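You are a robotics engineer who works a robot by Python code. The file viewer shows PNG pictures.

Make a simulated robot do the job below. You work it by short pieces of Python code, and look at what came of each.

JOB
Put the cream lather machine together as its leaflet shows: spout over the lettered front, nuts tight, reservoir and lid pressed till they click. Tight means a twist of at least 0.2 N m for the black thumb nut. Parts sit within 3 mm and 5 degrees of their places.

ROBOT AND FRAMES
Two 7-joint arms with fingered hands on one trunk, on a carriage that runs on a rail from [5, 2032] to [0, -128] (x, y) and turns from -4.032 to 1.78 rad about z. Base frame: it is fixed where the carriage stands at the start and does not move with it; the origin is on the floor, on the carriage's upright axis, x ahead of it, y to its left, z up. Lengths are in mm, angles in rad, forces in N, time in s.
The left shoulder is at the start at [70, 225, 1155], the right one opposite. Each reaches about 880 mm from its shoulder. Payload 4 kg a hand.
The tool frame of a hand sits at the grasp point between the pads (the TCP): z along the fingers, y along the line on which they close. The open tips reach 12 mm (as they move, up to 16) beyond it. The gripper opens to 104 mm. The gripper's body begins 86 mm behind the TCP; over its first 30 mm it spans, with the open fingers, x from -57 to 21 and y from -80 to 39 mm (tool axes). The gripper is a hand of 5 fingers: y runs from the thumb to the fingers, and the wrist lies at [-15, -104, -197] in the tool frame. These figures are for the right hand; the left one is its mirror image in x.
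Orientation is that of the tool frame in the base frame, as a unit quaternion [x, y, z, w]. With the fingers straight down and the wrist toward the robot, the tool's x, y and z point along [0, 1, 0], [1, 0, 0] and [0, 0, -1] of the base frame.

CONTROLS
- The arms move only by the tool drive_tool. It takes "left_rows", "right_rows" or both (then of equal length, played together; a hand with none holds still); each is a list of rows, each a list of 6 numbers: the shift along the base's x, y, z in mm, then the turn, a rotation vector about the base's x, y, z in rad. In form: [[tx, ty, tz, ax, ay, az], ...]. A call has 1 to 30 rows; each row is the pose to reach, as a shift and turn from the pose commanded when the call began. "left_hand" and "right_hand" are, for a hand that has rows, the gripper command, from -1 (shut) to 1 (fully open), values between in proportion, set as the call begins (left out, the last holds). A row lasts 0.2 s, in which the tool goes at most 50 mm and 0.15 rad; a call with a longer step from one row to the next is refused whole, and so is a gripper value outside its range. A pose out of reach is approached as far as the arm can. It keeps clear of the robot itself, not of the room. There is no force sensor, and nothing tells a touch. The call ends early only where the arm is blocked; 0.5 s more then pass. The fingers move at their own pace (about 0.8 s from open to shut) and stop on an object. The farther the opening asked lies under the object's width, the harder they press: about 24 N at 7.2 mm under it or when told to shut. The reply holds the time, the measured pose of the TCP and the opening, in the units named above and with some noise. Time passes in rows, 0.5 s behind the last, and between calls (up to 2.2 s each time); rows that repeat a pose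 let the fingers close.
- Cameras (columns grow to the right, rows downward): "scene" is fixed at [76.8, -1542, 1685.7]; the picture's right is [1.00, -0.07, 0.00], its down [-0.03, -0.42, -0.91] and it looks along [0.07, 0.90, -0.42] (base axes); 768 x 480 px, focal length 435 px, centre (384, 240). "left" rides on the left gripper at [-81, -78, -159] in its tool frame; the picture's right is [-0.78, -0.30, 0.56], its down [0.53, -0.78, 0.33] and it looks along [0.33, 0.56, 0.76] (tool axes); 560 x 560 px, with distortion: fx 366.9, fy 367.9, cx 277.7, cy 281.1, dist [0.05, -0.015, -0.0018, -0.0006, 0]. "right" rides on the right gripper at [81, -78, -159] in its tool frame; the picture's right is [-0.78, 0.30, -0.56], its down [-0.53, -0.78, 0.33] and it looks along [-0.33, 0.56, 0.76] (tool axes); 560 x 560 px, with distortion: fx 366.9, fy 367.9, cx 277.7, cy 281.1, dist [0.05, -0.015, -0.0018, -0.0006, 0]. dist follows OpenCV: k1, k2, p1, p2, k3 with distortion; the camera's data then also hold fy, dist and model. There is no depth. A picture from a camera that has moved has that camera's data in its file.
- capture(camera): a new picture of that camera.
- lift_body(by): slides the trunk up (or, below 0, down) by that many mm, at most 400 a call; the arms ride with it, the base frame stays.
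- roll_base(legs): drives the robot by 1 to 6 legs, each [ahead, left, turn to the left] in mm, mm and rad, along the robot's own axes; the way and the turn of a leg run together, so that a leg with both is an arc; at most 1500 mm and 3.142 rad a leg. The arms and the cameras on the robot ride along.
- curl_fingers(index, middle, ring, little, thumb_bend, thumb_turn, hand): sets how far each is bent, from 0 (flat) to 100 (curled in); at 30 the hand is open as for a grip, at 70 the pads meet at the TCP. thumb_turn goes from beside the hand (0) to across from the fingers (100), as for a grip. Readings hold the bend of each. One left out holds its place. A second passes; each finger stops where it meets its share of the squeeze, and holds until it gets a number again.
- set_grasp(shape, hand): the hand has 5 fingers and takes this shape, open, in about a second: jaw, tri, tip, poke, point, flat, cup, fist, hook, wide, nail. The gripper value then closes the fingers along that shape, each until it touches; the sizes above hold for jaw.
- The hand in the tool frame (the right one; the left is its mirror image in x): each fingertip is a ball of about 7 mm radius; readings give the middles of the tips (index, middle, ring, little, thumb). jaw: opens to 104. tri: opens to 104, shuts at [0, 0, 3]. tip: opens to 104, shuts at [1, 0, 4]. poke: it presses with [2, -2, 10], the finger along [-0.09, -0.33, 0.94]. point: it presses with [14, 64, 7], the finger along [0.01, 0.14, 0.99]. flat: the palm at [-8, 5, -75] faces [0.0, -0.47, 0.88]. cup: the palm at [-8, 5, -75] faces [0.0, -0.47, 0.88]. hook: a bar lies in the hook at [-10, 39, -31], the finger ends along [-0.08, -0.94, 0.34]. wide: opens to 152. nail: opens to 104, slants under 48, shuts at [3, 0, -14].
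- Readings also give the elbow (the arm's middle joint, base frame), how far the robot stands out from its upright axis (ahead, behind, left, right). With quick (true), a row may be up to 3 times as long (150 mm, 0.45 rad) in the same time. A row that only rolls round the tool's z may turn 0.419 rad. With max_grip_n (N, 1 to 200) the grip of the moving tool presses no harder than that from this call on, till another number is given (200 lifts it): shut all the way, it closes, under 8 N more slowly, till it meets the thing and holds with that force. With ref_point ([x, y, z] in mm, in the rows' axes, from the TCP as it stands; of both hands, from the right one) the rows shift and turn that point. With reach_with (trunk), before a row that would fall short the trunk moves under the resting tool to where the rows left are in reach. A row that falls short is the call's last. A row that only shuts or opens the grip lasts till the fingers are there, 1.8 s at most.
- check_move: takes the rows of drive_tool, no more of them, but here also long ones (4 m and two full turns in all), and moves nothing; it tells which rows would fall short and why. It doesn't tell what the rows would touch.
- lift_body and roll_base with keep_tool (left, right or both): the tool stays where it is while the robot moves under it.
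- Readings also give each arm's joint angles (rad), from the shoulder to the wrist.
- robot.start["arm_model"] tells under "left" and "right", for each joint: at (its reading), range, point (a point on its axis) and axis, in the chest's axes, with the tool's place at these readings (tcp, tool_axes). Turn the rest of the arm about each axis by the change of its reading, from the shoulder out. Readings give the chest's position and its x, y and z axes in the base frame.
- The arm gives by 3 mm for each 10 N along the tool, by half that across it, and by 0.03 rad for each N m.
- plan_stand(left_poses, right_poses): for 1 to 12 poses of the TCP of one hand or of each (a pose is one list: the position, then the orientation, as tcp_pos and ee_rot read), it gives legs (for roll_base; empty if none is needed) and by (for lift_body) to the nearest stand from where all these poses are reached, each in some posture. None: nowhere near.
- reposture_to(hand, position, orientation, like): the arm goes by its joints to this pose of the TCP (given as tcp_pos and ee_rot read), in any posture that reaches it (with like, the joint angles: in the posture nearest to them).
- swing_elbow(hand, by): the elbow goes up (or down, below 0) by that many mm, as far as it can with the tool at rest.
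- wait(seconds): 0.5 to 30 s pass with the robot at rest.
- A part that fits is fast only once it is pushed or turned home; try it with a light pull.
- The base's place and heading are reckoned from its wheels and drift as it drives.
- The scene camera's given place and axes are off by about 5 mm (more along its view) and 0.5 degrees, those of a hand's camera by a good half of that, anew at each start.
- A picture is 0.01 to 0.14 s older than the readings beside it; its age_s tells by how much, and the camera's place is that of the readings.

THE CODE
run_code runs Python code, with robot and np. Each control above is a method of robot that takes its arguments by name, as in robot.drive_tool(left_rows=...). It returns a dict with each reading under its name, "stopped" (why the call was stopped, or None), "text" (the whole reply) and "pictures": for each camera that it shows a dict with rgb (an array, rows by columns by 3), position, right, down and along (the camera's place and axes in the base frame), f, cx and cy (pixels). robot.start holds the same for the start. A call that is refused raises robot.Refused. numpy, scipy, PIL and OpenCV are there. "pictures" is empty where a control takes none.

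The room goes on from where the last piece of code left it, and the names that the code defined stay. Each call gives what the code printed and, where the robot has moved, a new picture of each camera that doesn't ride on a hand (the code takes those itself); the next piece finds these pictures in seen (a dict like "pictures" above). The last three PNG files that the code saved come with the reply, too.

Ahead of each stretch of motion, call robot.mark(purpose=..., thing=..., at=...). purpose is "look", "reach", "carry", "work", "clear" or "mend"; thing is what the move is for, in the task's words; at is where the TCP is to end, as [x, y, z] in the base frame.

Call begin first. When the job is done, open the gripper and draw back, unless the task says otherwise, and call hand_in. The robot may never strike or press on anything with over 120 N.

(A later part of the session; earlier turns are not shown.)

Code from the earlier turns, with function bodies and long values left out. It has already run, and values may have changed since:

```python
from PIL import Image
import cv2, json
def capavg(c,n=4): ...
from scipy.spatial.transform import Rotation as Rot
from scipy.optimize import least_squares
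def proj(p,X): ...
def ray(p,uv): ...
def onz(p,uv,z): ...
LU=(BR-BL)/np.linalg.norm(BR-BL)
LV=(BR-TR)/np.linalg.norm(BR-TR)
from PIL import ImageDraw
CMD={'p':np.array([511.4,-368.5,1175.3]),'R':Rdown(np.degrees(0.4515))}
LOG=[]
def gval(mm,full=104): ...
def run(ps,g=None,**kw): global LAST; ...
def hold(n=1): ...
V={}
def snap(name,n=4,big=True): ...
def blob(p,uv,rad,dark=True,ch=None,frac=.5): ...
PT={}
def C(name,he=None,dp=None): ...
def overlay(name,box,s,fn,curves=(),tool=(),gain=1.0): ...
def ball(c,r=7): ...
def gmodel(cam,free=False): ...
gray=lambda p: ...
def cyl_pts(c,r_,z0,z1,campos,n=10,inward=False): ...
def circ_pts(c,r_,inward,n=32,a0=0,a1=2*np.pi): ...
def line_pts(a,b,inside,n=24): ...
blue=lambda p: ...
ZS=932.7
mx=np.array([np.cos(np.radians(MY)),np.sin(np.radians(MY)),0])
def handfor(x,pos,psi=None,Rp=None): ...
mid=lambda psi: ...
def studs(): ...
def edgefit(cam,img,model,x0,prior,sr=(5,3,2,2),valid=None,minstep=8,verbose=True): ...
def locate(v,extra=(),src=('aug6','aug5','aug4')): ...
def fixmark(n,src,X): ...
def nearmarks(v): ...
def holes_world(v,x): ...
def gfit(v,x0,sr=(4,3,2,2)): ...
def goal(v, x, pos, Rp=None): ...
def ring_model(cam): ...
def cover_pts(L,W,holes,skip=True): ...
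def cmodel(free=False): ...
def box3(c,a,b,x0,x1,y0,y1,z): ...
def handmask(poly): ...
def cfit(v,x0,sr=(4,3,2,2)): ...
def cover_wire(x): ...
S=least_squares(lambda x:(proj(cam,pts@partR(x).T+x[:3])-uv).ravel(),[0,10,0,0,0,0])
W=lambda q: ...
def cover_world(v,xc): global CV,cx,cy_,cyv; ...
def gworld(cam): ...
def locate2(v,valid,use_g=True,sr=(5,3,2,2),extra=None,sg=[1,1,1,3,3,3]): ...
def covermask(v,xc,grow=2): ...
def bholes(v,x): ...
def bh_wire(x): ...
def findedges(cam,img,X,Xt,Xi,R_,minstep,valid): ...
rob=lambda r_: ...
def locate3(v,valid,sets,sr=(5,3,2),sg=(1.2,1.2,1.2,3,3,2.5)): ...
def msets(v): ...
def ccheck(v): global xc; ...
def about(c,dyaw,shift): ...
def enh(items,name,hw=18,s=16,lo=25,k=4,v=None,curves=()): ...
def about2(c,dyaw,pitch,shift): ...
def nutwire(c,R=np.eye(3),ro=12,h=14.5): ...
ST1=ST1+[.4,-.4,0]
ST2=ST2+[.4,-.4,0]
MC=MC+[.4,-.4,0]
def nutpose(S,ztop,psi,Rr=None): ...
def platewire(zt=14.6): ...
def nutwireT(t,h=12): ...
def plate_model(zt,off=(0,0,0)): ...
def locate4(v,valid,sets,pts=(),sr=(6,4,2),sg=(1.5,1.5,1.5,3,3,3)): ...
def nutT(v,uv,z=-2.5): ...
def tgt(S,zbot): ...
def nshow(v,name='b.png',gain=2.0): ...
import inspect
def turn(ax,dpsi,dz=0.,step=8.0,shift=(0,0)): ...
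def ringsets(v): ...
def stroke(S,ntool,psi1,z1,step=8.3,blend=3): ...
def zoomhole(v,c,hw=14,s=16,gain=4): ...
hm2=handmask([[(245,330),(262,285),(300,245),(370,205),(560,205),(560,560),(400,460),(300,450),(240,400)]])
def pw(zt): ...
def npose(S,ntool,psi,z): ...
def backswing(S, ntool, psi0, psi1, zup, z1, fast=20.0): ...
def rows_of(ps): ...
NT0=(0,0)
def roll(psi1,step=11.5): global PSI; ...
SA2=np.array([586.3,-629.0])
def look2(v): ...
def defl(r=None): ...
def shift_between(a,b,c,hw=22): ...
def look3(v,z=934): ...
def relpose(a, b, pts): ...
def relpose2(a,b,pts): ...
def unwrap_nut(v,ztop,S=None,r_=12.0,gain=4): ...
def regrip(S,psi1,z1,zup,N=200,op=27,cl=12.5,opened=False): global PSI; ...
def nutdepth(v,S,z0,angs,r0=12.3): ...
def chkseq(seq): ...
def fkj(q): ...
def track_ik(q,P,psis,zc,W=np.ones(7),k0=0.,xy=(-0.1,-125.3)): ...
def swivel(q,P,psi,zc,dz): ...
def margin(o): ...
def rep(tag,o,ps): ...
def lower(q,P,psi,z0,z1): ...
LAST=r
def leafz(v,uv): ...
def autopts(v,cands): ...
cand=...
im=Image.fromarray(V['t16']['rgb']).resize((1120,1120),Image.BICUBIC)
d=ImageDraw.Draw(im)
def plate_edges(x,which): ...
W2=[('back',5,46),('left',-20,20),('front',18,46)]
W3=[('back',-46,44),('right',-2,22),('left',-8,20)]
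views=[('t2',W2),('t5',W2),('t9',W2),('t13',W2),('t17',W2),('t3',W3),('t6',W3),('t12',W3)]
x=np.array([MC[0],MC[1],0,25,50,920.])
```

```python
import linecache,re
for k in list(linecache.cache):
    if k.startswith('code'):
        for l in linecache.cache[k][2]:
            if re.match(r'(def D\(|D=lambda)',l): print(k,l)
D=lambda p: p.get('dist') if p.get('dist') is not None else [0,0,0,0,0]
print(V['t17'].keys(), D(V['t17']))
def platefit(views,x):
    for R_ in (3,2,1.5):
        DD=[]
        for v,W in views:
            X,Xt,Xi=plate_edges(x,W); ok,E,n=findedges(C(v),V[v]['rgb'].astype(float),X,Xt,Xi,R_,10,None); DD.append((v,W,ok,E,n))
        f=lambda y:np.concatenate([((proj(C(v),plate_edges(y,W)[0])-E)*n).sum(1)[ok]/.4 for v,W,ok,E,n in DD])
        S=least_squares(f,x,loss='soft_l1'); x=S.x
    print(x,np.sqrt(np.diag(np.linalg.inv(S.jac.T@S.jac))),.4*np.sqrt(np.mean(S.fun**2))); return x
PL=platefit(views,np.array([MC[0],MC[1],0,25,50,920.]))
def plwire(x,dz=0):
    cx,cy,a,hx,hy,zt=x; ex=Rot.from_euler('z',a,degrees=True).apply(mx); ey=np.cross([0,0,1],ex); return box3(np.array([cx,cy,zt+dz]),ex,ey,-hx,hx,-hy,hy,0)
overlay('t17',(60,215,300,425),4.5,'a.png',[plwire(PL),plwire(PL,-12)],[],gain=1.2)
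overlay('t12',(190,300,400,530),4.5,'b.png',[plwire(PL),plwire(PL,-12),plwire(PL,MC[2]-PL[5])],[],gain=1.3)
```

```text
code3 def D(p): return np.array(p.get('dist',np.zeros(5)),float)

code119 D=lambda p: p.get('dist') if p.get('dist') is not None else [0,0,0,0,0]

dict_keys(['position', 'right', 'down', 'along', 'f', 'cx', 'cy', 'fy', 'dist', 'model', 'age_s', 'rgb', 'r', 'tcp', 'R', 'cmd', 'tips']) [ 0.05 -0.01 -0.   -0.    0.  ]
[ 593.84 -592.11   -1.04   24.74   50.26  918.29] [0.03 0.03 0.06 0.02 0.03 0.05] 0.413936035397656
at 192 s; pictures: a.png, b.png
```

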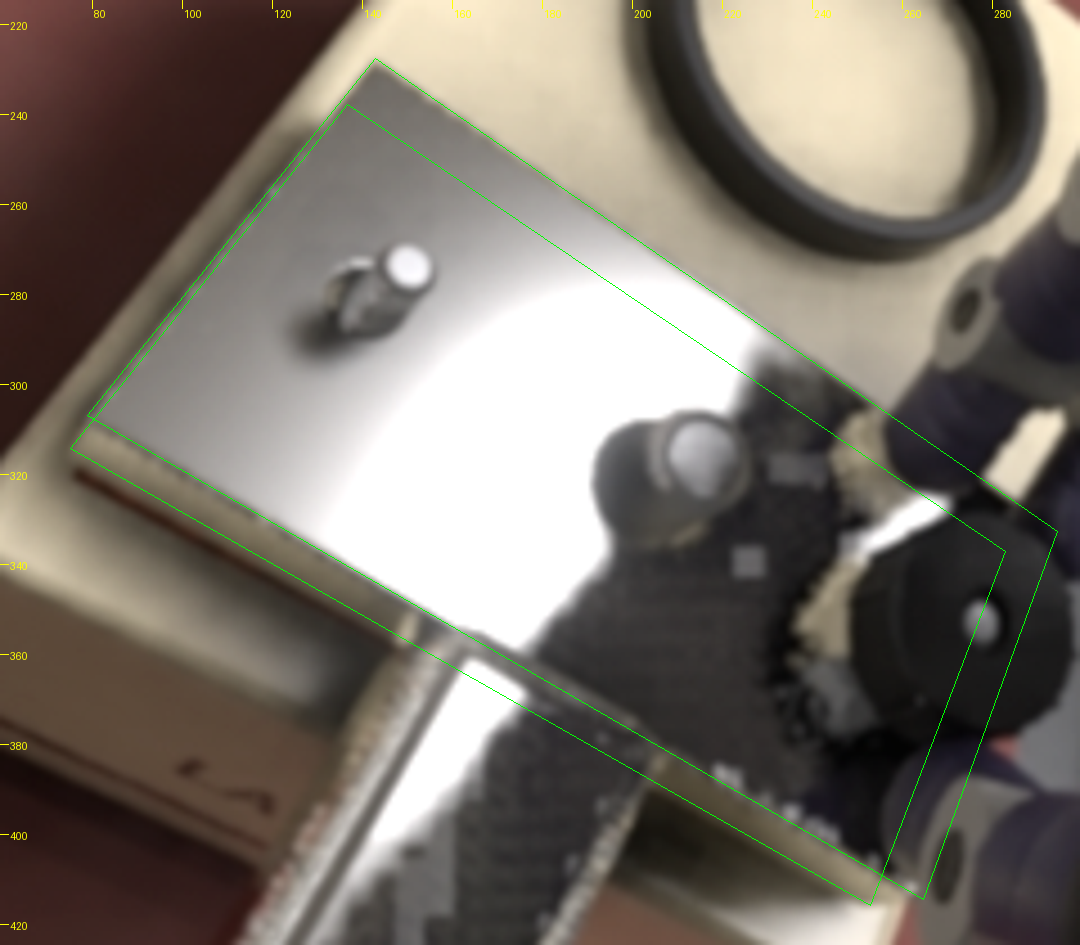

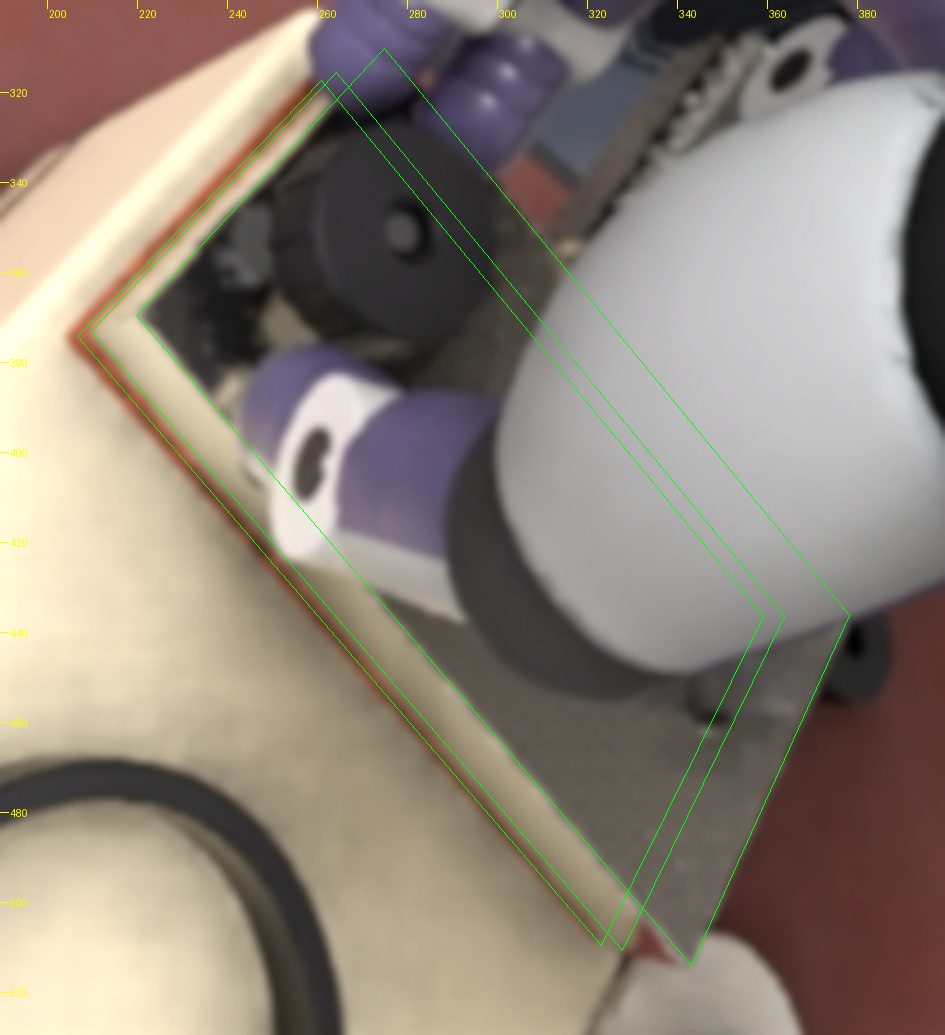

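```python
def D(p): return np.array(p.get('dist',np.zeros(5)),float)
r=robot.capture(camera='right'); print({k:r[k] for k in r if k.startswith('right_') or k=='t'})
for L in LOG[-14:]:
    r_=L[2]; print(r_['t'],L[0].round(1),r_['right_tcp_pos'],r_['right_bend'],np.array(r_['right_fingertips'])[[0,1,4]].tolist())
tips=np.array(r['right_fingertips'] if 'right_fingertips' in r else LAST['right_fingertips'])
overlay('t17',(220,290,340,430),7,'a.png',[],[c for i in (0,1,4) for c in ball(tips[i],7)] if True else [],gain=2.0)
sc=capavg('scene',12); Image.fromarray(np.clip(sc['rgb']*1.3,0,255).astype(np.uint8)).crop((515,310,585,370)).resize((1050,900),Image.BICUBIC).save('c.png')
```

```text
{}
154.7 [ 586.3 -629.   932.3] [587.5, -625.6, 930.6] [63.0, 65.0, 100.0, 100.0, 65.0, 100.0] [[9.0, 15.7, 4.6], [-8.8, 14.1, 3.6], [1.5, -16.6, 4.2]]
160.8 [ 586.3 -629.   931.7] [586.6, -628.1, 930.8] [60.0, 60.0, 95.0, 96.0, 61.0, 100.0] [[9.2, 21.4, 3.9], [-8.0, 20.1, 3.7], [0.0, -21.5, 3.2]]
162.0 [ 586.3 -629.   931.7] [586.8, -628.2, 930.8] [63.0, 64.0, 97.0, 98.0, 64.0, 100.0] [[8.4, 15.5, 4.1], [-9.2, 14.4, 4.4], [-0.7, -16.3, 2.6]]
164.9 [ 586.3 -629.   931.7] [584.7, -630.2, 932.7] [62.0, 66.0, 100.0, 100.0, 65.0, 100.0] [[8.6, 15.8, 3.9], [-7.8, 13.1, 2.3], [-2.3, -14.9, 3.0]]
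168.4 [ 586.3 -629.   931.7] [586.3, -623.5, 931.5] [62.0, 67.0, 100.0, 100.0, 65.0, 100.0] [[8.2, 17.0, 4.1], [-10.1, 11.5, 2.9], [-0.2, -14.1, 3.2]]
169.7 [ 586.3 -629.   931.7] [586.2, -628.4, 933.0] [60.0, 59.0, 96.0, 98.0, 59.0, 100.0] [[8.4, 18.9, 3.7], [-7.9, 21.5, 3.7], [0.5, -22.1, 2.9]]
175.2 [ 586.3 -629.   931.5] [586.3, -628.1, 933.0] [60.0, 60.0, 95.0, 96.0, 59.0, 100.0] [[8.4, 18.9, 3.7], [-8.9, 19.7, 4.6], [0.5, -22.1, 2.9]]
176.6 [ 586.3 -629.   931.5] [586.7, -628.0, 932.7] [64.0, 65.0, 99.0, 100.0, 63.0, 100.0] [[9.4, 14.6, 3.5], [-8.9, 14.2, 4.0], [-0.7, -15.8, 2.5]]
180.0 [ 586.3 -629.   931.5] [585.6, -628.4, 931.1] [65.0, 64.0, 100.0, 100.0, 63.0, 100.0] [[9.4, 14.6, 3.5], [-7.5, 14.3, 3.6], [-0.3, -17.0, 2.9]]
183.8 [ 586.3 -629.   949. ] [585.8, -627.0, 951.1] [60.0, 59.0, 95.0, 96.0, 59.0, 100.0] [[9.1, 19.7, 3.8], [-8.6, 21.4, 3.6], [-0.7, -21.4, 3.4]]
186.1 [ 586.3 -629.   931.3] [585.7, -626.9, 932.7] [60.0, 60.0, 95.0, 96.0, 59.0, 100.0] [[9.1, 19.7, 3.8], [-8.0, 19.6, 3.0], [-0.7, -21.4, 3.4]]
187.7 [ 586.3 -629.   931.3] [585.3, -628.2, 931.6] [65.0, 65.0, 100.0, 100.0, 62.0, 100.0] [[7.6, 13.8, 2.0], [-8.1, 14.3, 2.6], [0.2, -15.9, 1.9]]
190.4 [ 586.3 -629.   931.3] [585.4, -628.2, 931.9] [66.0, 67.0, 100.0, 100.0, 63.0, 100.0] [[10.5, 13.4, 2.3], [-9.4, 11.8, 2.2], [-7.6, -15.3, 1.6]]
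191.6 [ 586.3 -629.   931.3] [587.8, -629.0, 931.6] [61.0, 63.0, 100.0, 100.0, 58.0, 100.0] [[10.0, 18.3, 2.5], [-9.9, 18.9, 2.7], [-7.0, -20.4, 1.3]]
at 192 s; pictures: a.png, c.png
```

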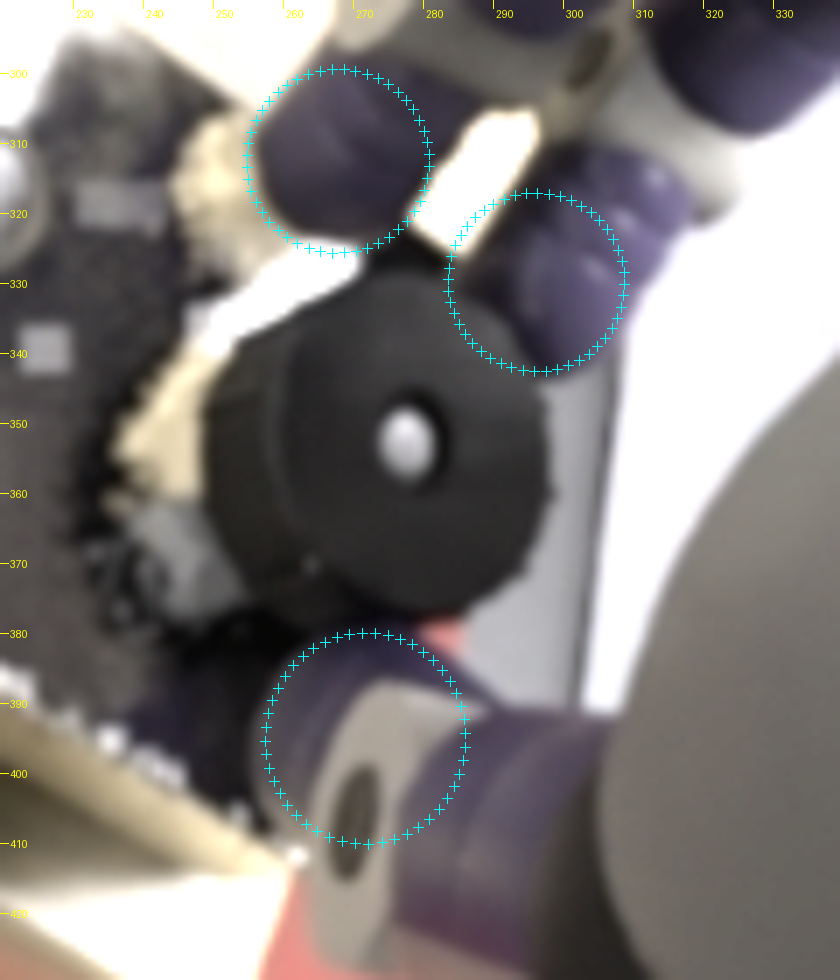

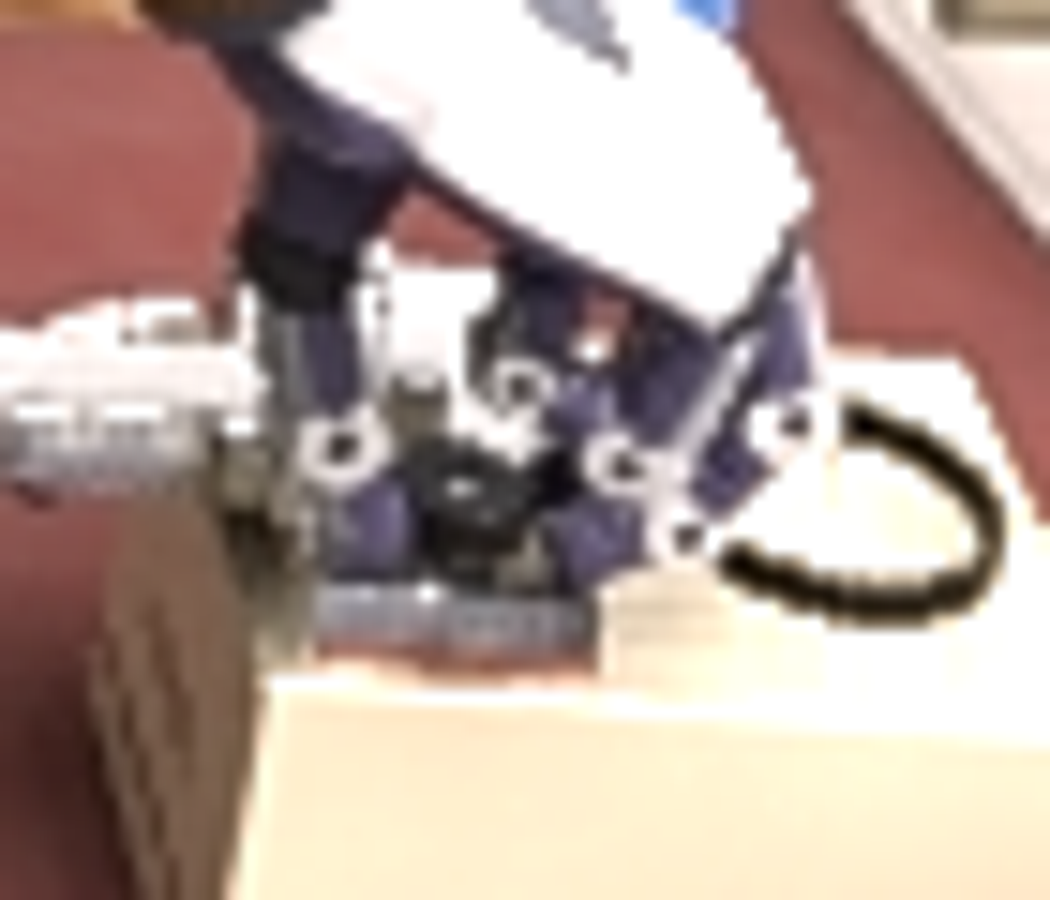

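```python
r=run([(CMD['p']+[0,0,2.2],CMD['R'])]); print(r['right_bend'])
snap('t18',12,False)
relpose2('t17','t18',autopts('t17',cand))
tips=np.array(r['right_fingertips'])
overlay('t18',(220,290,340,430),7,'a.png',[],[],gain=2.0)
```

```text
t 192.2 stop None tcp [ 587.2 -628.3  933.1] err [ 0.9  0.7 -0.4] rot err mrad [1.53 1.29 0.38] yaw -10.0 open 28.2
  tips [[9.4, 19.1, 2.7], [-9.8, 19.0, 3.3], [-25.8, -7.1, -61.6], [-37.3, -6.9, -66.4], [-3.0, -20.5, 1.4]] q [1.004, 1.991, -1.599, 1.684, 1.361, -0.407, 0.581] elbow [206.7, -628.0, 1299.1] chest z 1234.4
[61.0, 61.0, 99.0, 100.0, 59.0, 100.0]
move [-0.7   0.09  2.28 -0.23  1.97 -0.98] sd [0.03 0.03 0.06 0.26 0.22 0.14] n 22 res [[-0.13, -0.06], [0.05, -0.04], [-0.0, -0.08], [-0.04, -0.0], [0.05, -0.02], [0.03, 0.05], [0.18, 0.04], [0.03, 0.04], [-0.0, 0.18], [-0.09, 0.03], [0.13, -0.17], [-0.1, -0.2], [0.06, -0.05], [-0.13, 0.12], [0.03, 0.06], [-0.29, 0.92], [0.24, -0.01], [-0.07, -0.03], [0.23, 0.1], [-0.06, 0.05], [-0.17, -0.11], [0.1, -0.23]]
at 192 s; pictures: scene, a.png
```

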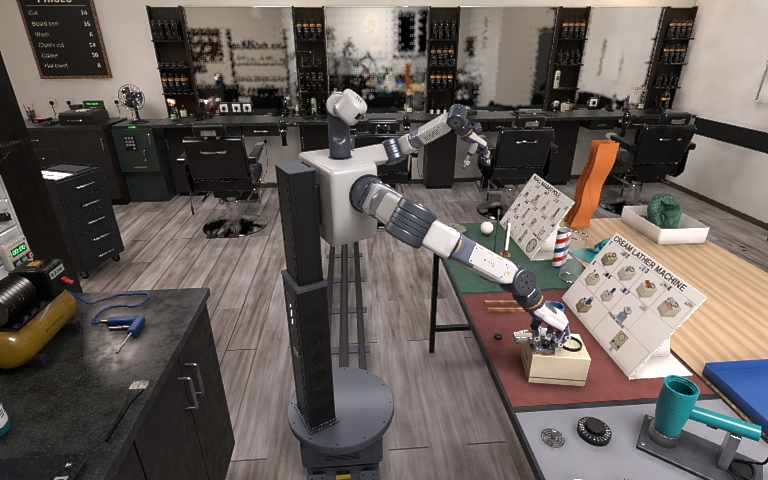

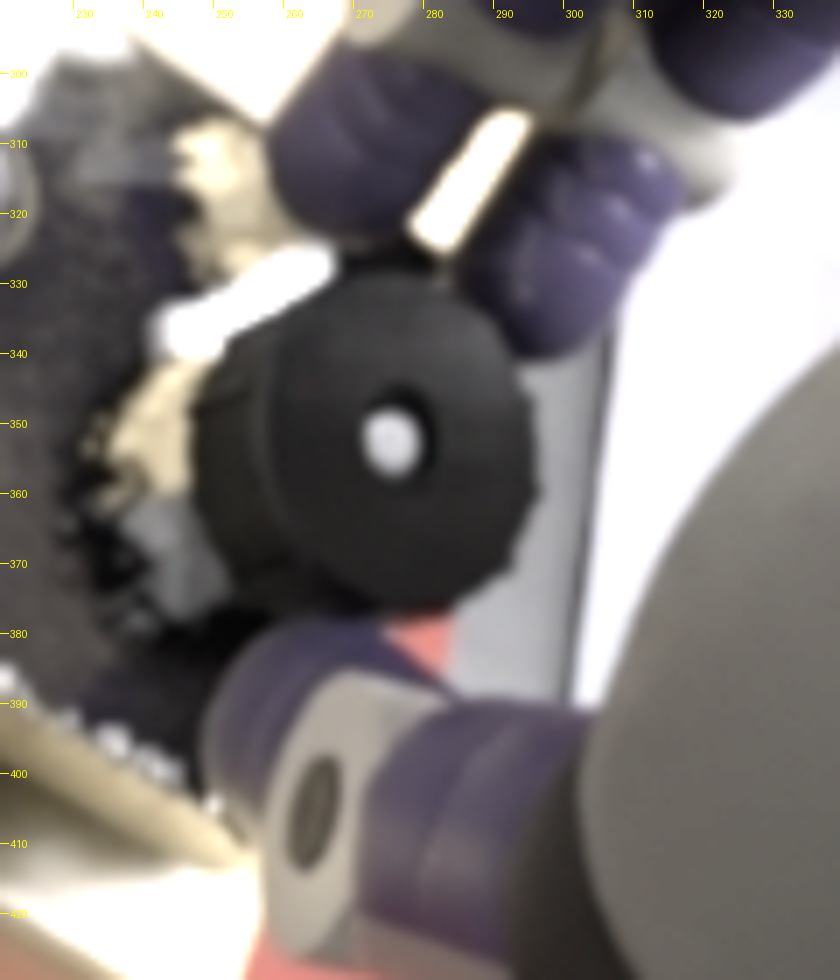

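```python
NTT=(-2.2,0)
ps=[npose(SA2,np.array(NTT)*u,-10+45*u,933.5-1.2*u) for u in (.12,.3,.48,.66,.84,.96,1)]
robot.mark(purpose="reach",thing="first black thumb nut, fresh hold to tighten it",at=[float(x) for x in ps[-1][0]])
r=run(ps); PSI=35.
r=run(hold(3),g=gval(9),max_grip_n=200); print(r['right_bend'])
ps=stroke(SA2,NTT,10,932.3,step=5)
robot.mark(purpose="work",thing="tighten the first black thumb nut",at=[float(x) for x in ps[-1][0]])
r=run(ps); PSI=10.; print(r['right_bend'],'defl',defl())
snap('t19',12,False)
locate4('t19',hm2,ringsets('t19'),pts=[(np.r_[ST1[:2],ZS][None],blob(V['t19'],proj(C('t19'),np.r_[ST1[:2],ZS][None])[0],7,dark=False),.4)])
overlay('t19',(220,290,340,430),7,'a.png',[],[],gain=2.0)
locate4('t18',hm2,ringsets('t18'),pts=[(np.r_[ST1[:2],ZS][None],blob(V['t18'],proj(C('t18'),np.r_[ST1[:2],ZS][None])[0],7,dark=False),.4)])
Image.fromarray(np.vstack([unwrap_nut(v,z) for v,z in(('t16',933.7),('t18',933.7),('t19',933.7))])).save('b.png')
```

```text
t 194.0 stop None tcp [ 584.6 -625.4  932.6] err [-0.44  1.8   0.3 ] rot err mrad [ 5.32 -2.77  5.79] yaw 35.3 open 26.4
  tips [[9.4, 19.1, 2.7], [-8.3, 19.7, 2.9], [-24.9, -6.8, -56.1], [-35.4, -7.9, -61.3], [-1.6, -20.7, 3.1]] q [1.524, 1.93, -1.878, 1.347, 2.278, -0.829, -1.093] elbow [210.6, -634.9, 1236.7] chest z 1234.4
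t 195.5 stop None tcp [ 583.7 -627.5  932.8] err [-1.34 -0.3   0.5 ] rot err mrad [ 5.32 -2.77  5.79] yaw 35.3 open 16.3
  tips [[9.0, 13.0, 2.9], [-10.3, 15.3, 4.3], [-25.3, -6.3, -63.6], [-35.9, -8.2, -69.5], [0.2, -15.9, 3.0]] q [1.524, 1.93, -1.878, 1.347, 2.276, -0.829, -1.093] elbow [210.6, -634.9, 1236.7] chest z 1234.3
[66.0, 64.0, 100.0, 100.0, 63.0, 100.0]
t 197.1 stop None tcp [ 583.3 -624.4  931.3] err [-2.62  2.43 -1.  ] rot err mrad [ 1.53 -1.29 12.42] yaw 10.7 open 14.4
  tips [[8.9, 10.5, 3.0], [-7.6, 17.2, 3.7], [-24.3, -4.1, -66.2], [-36.6, -4.4, -71.3], [-7.5, -15.6, 2.0]] q [1.227, 1.986, -1.733, 1.567, 1.998, -0.475, -0.405] elbow [200.2, -634.0, 1273.7] chest z 1235.3
[68.0, 63.0, 100.0, 100.0, 63.0, 100.0] defl 8.15
t19 dp [ 0.37  1.4  -2.01  2.09  0.32  4.14] pose-cmd [-0.68  2.38 -2.41] [ 2.86 -0.33 10.34] n [50] rms 0.31 [[0.6, 0.2]]
t18 dp [ 0.55  0.66 -0.62  1.7   1.33  0.34] pose-cmd [ 0.91  0.94 -0.78] [2.47 1.97 0.53] n [78] rms 0.23 [[0.3, -0.2]]
at 197 s; pictures: scene, a.png, b.png
```

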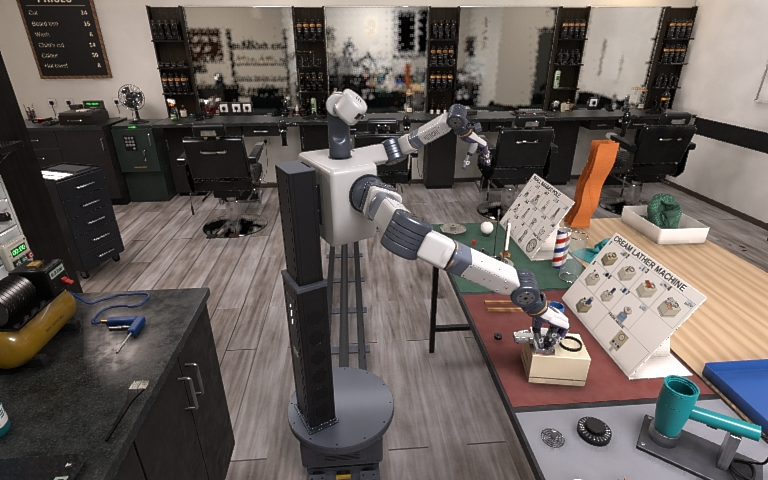

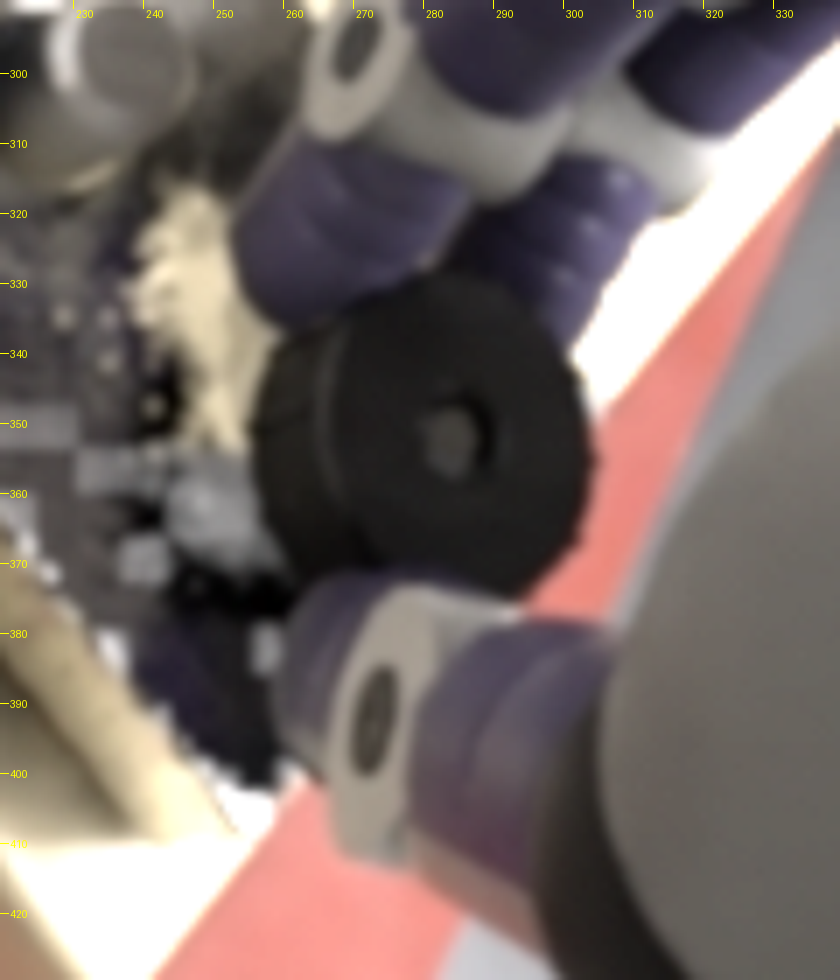

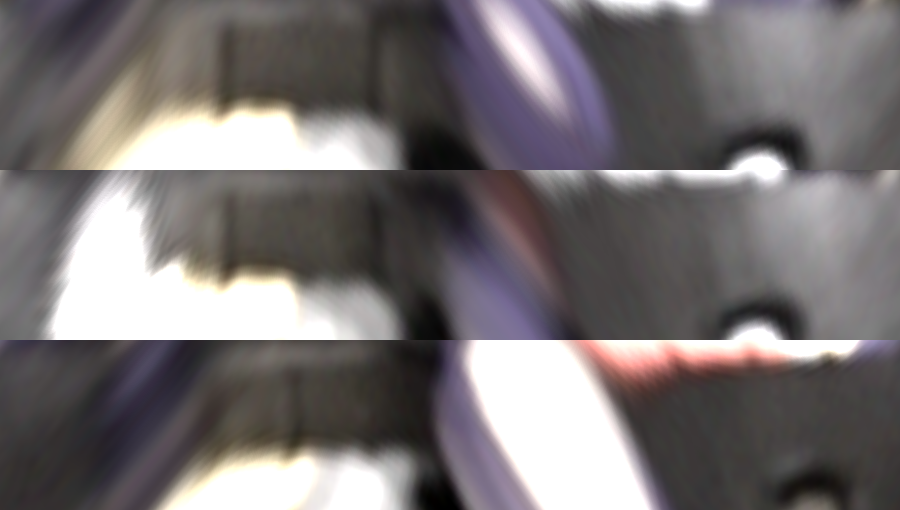

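```python
ps=stroke(SA2,(-2.8,0),0,932.3,step=4)
r=run(ps); PSI=0.; print(r['right_bend'],'defl',defl())
snap('t20',12,False)
robot.mark(purpose="clear",thing="first black thumb nut",at=[float(x) for x in CMD['p']])
r=run(hold(2),g=gval(34))
snap('t21',12,False)
def xfer(src,dst,cands):
    out=[]
    for c,z in autopts(src,cands):
        X=onz(C(src),np.array(c,float),z); u=proj(C(dst),X[None])[0]
        if 30<u[0]<530 and 30<u[1]<530 and hm2(u[None],None)[0]: out.append(((int(round(u[0])),int(round(u[1]))),z))
    return out
pts=xfer('t16','t20',cand); relpose2('t20','t21',pts)
for v in('t20','t21'): locate4(v,hm2,ringsets(v),pts=[(np.r_[ST1[:2],ZS][None],blob(V[v],proj(C(v),np.r_[ST1[:2],ZS][None])[0],7,dark=False),.4)])
Image.fromarray(np.vstack([unwrap_nut(v,z) for v,z in(('t18',933.7),('t19',933.7),('t20',933.7),('t21',933.7))])).save('b.png')
Image.fromarray(V['t21']['rgb']).resize((1120,1120),Image.BICUBIC).save('a.png')
```

```text
t 198.2 stop None tcp [ 591.4 -621.1  932.3] err [5.1 5.1 0. ] rot err mrad [ 4.24 -7.07 11.32] yaw 0.6 open 9.1
  tips [[7.8, 10.5, 2.5], [-7.7, 11.6, 2.5], [-24.3, -4.1, -66.2], [-36.6, -4.4, -71.3], [9.7, 0.7, -1.6]] q [1.009, 1.983, -1.613, 1.634, 1.754, -0.351, 0.052] elbow [209.2, -627.3, 1296.9] chest z 1235.1
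[69.0, 67.0, 100.0, 100.0, 73.0, 98.0] defl -9.649999999999999
t 200.0 stop None tcp [ 586.2 -625.6  932.3] err [-0.1  0.6  0. ] rot err mrad [-2.83  0.    0.  ] yaw 0.0 open 34.0
  tips [[7.4, 23.5, 4.6], [-9.3, 23.7, 3.7], [-25.3, -7.5, -55.3], [-36.4, -8.2, -61.9], [0.4, -25.3, 2.4]] q [0.997, 1.988, -1.607, 1.635, 1.738, -0.354, 0.073] elbow [212.0, -629.2, 1299.5] chest z 1235.0
move [ -4.11  -5.34  -0.3   -6.94   7.25 -12.61] sd [0.05 0.04 0.13 0.49 0.36 0.23] n 19 res [[0.04, 0.07], [-0.06, 0.2], [0.0, 0.04], [-0.1, -0.11], [-0.05, 0.01], [-0.05, -0.05], [0.01, 0.0], [0.03, 0.01], [-0.22, -0.29], [0.3, -0.36], [0.32, 0.16], [0.08, 0.0], [0.03, 0.12], [-0.08, -0.29], [-0.0, 0.22], [0.33, -0.06], [-3.17, -1.12], [0.93, 0.49], [-0.06, 1.08]]
t20 dp [ 2.42  3.62  0.07  1.68 -1.04  4.57] pose-cmd [4.46 5.66 0.07] [ 3.8  -4.58 10.22] n [54] rms 0.3 [[0.4, 0.2]]
t21 dp [ 0.34 -0.21 -0.45  0.33  0.6  -0.15] pose-cmd [ 0.3   0.03 -0.45] [-1.09  0.6  -0.15] n [68] rms 0.29 [[0.2, -0.1]]
at 200 s; pictures: scene, b.png, a.png
```

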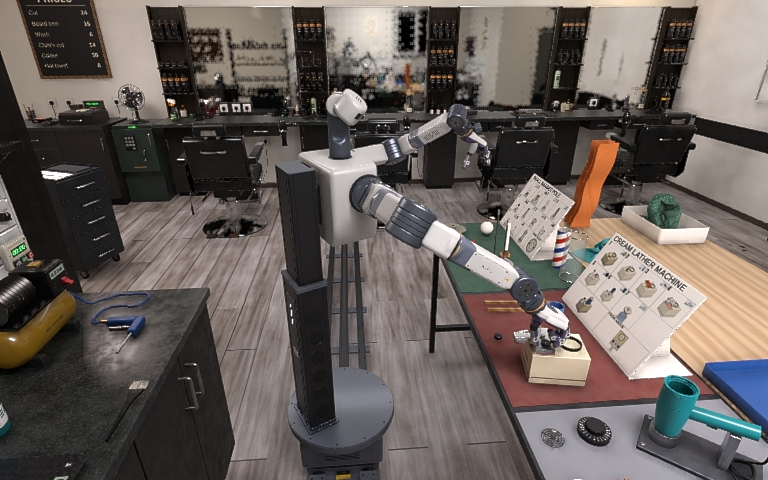

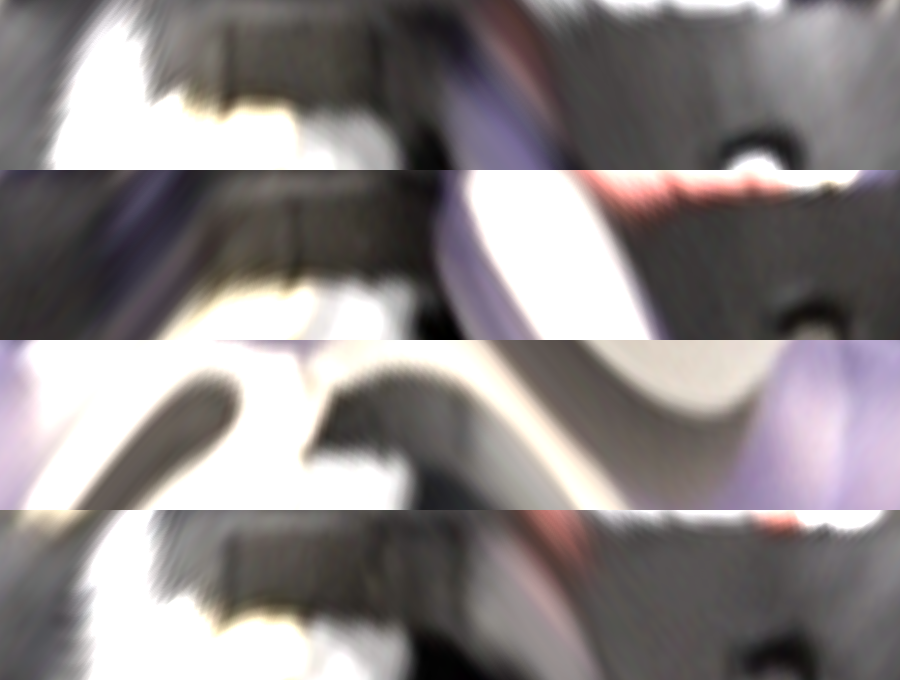

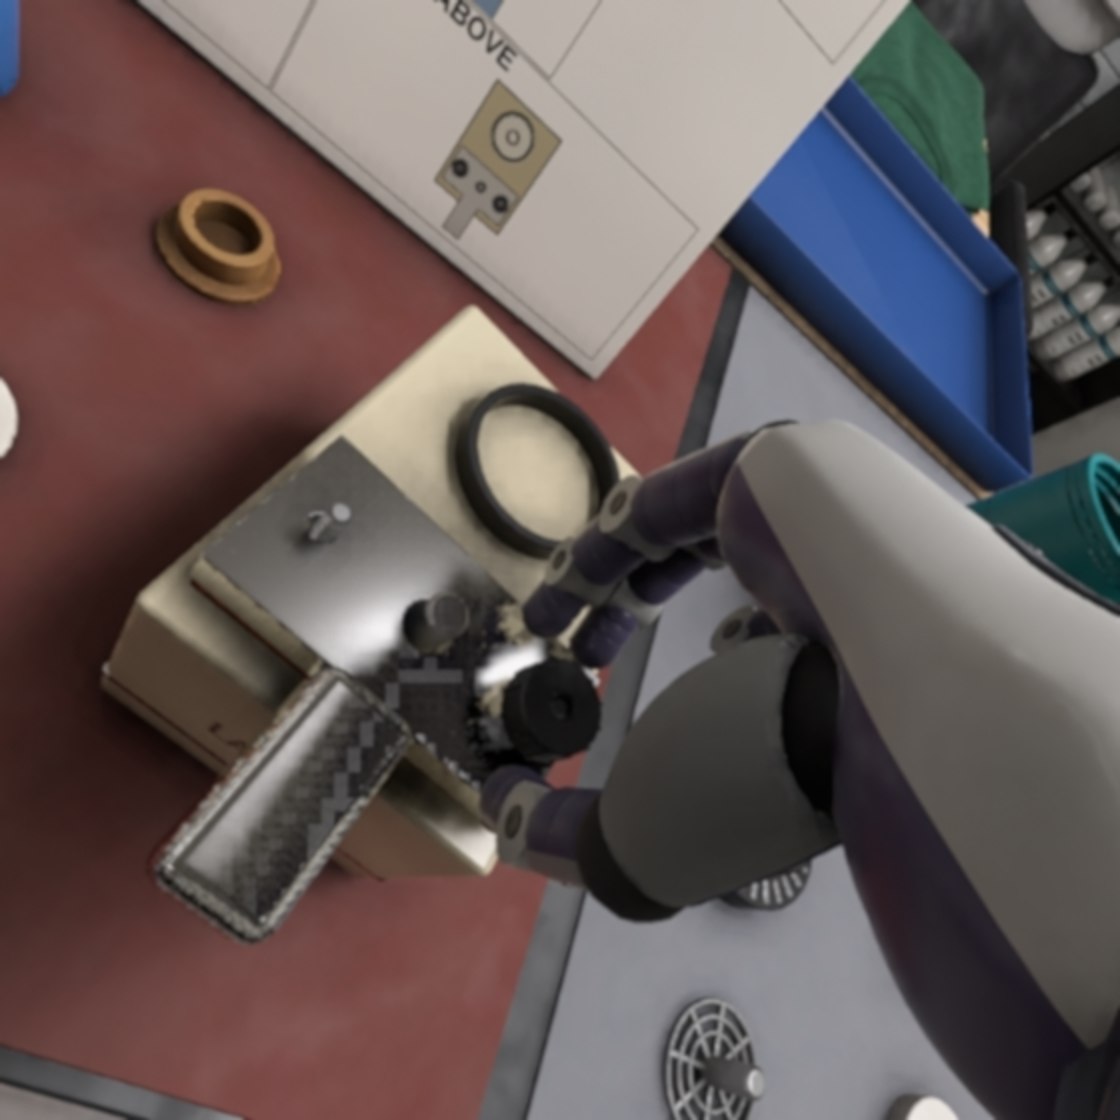

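```python
def nutcentre(v,S,z0,angs,r0=12.0):
    cam=C(v); p=V[v]
    us=blob(p,proj(cam,np.r_[S,ZS][None])[0]+[.4,0],5.2,dark=False)
    return onz(cam,us,ZS)[:2]
def rimplot(v,S,z):
    cam=C(v); a=np.radians(np.arange(0,360,.4)); rr=np.arange(15,9,-.05)
    A,Rr=np.meshgrid(a,rr); X=np.c_[(S[0]+Rr*np.cos(A)).ravel(),(S[1]+Rr*np.sin(A)).ravel(),np.full(A.size,z)]
    uv=proj(cam,X).reshape(*A.shape,2).astype(np.float32)
    return np.clip(cv2.remap(V[v]['rgb'].astype(np.float32),uv[...,0],uv[...,1],cv2.INTER_CUBIC)*1.8,0,255).astype(np.uint8)
ims=[]
for v in('t16','t18','t19','t21'):
    Sx=nutcentre(v,ST2[:2],933.7,None); print(v,Sx.round(2))
    ims+= [unwrap_nut(v,933.7,S=Sx,gain=5)[20:120],rimplot(v,Sx,933.2)[20:100]]
im=Image.fromarray(np.vstack(ims)); d=ImageDraw.Draw(im)
for a in range(0,360,30): d.line([(a/.4,0),(a/.4,720)],fill=(0,255,0)) if False else [d.line([(a/.4,y),(a/.4,y+8)],fill=(0,255,0)) for y in range(0,720,90)]
im.save('a.png')
overlay('t21',(240,315,320,395),11,'b.png',[],[],gain=3.0)
```

```text
t16 [ 586.5  -628.89]
t18 [ 586.43 -628.72]
t19 [ 586.15 -628.26]
t21 [ 584.39 -629.28]
at 200 s; pictures: a.png, b.png
```

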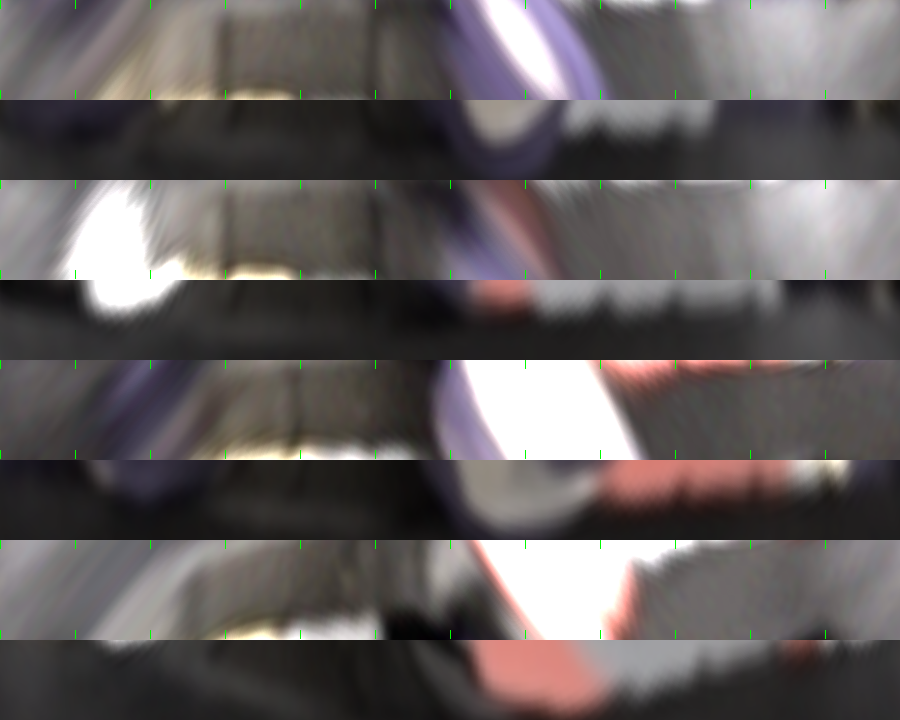

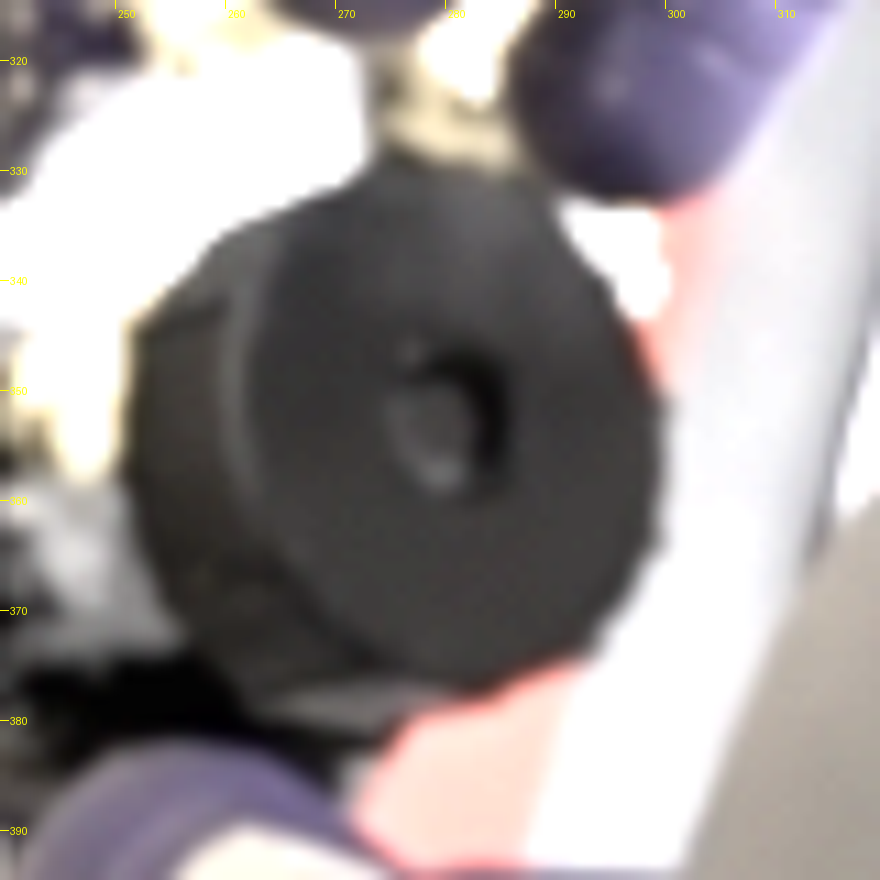

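```python
ims=[]
for v in('t18','t19','t21'):
    Sx=np.array([586.35,-628.7])
    ims+= [unwrap_nut(v,933.7,S=Sx,gain=5)[20:120],rimplot(v,Sx,933.2)[20:100]]
im=Image.fromarray(np.vstack(ims)); d=ImageDraw.Draw(im)
for a in range(0,360,30): [d.line([(a/.4,y),(a/.4,y+8)],fill=(0,255,0)) for y in range(0,720,90)]
im.save('a.png')
```

```text
at 200 s; pictures: a.png
```

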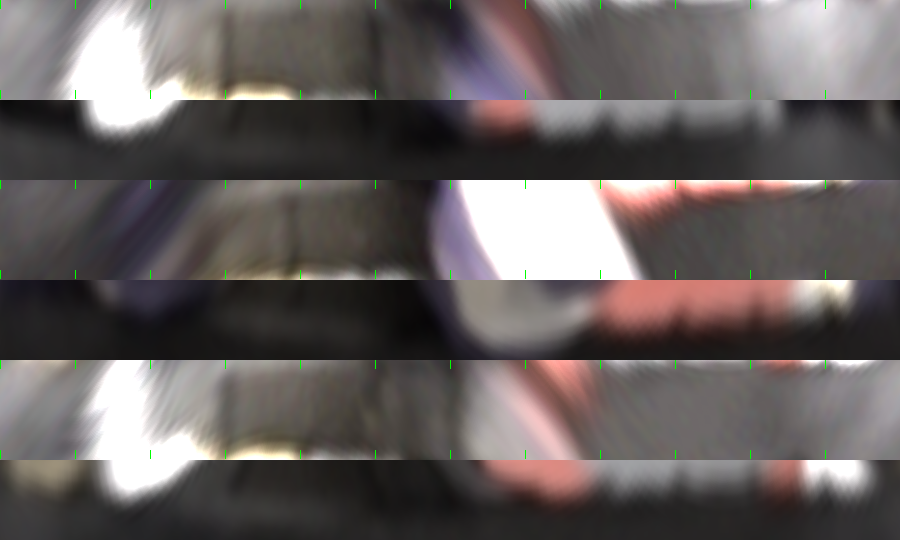

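```python
def leafX(v,uv):
    c=C(v); d=ray(c,np.array(uv,float)); n=np.cross(LU,LV); P0=PT['Lfin']; return c['position']+d*((P0-c['position'])@n)/(d@n)
Xi=leafX('t4',(547,205)); X5=leafX('t4',(505,190)); print(Xi,X5)
best=[]
for v in V:
    if v=='S' or V[v]['rgb'].shape[0]!=560: continue
    try: c=C(v)
    except Exception: continue
    u=proj(c,Xi[None])[0]; dist=np.linalg.norm(c['position']-Xi)
    if (Xi-c['position'])@c['along']>0 and 10<u[0]<550 and 10<u[1]<550 and hm2(u[None],None)[0]: best.append((dist,v,u))
best.sort(key=lambda x:x[0]); print([(round(b[0]),b[1]) for b in best])
def rect(v,X0,hw=70,s=4):
    t=np.arange(-hw,hw,1/s); A,B=np.meshgrid(t,t); X=X0+A.ravel()[:,None]*LU+B.ravel()[:,None]*LV
    uv=proj(C(v),X).reshape(*A.shape,2).astype(np.float32); return cv2.remap(V[v]['rgb'],uv[...,0],uv[...,1],cv2.INTER_CUBIC)
Image.fromarray(np.hstack([rect(b[1],(Xi+X5)/2) for b in best[:2]])).save('a.png')
ims=[]
for v in V:
    if v=='S' or V[v]['rgb'].shape[0]!=560: continue
    try: c=C(v)
    except Exception: continue
    for nm in ('nut2','nut1'):
        if nm not in PT: continue
        X=PT[nm]; u=proj(c,X[None])[0]; dv=c['position']-X; dist=np.linalg.norm(dv); el=np.degrees(np.arcsin(dv[2]/dist))
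        if -dv@c['along']>0 and 20<u[0]<540 and 20<u[1]<540 and hm2(u[None],None)[0] and not(nm=='nut1' and v[0]=='t'): ims.append((el,dist,v,nm,u))
ims.sort(key=lambda x:x[0]); print([(round(a),round(b),v,nm) for a,b,v,nm,u in ims])
Image.fromarray(np.hstack([zoomhole(v,u+[0,3],hw=24,s=6,gain=3) for a,b,v,nm,u in ims[:4]])).save('b.png')
```

```text
[ 921.72 -331.92  960.22] [ 902.34 -295.37  926.17]
[(439, 'i0'), (537, 'g0b'), (537, 'g0'), (634, 'R1'), (744, 'R0')]
[(30, 328, 'i3', 'nut2'), (30, 328, 'i2b', 'nut2'), (34, 339, 'i2', 'nut2'), (34, 340, 'i4', 'nut2'), (35, 342, 'i1', 'nut2'), (38, 339, 'h1', 'nut2'), (38, 446, 'n5', 'nut1'), (39, 265, 'h3', 'nut1'), (39, 265, 'h2', 'nut1'), (41, 464, 'n4', 'nut1'), (43, 398, 't1', 'nut2'), (44, 399, 'n5', 'nut2'), (44, 399, 't0', 'nut2'), (45, 289, 'h4', 'nut1'), (45, 288, 'h5', 'nut1'), (45, 293, 'h1', 'nut1'), (46, 400, 't15', 'nut2'), (46, 420, 'n4', 'nut2'), (48, 378, 't4', 'nut2'), (52, 278, 'aug3', 'nut2'), (52, 279, 'aug2', 'nut2'), (57, 364, 'i0', 'nut1'), (61, 346, 'aug1', 'nut2'), (63, 576, 'R0', 'nut2'), (63, 574, 'R0', 'nut1'), (63, 245, 'aug3', 'nut1'), (64, 246, 'aug2', 'nut1'), (66, 369, 'g0', 'nut2'), (66, 369, 'g0b', 'nut2'), (71, 320, 'aug1', 'nut1'), (72, 538, 'R1', 'nut2'), (75, 530, 'R1', 'nut1')]
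at 200 s; pictures: a.png, b.png
```

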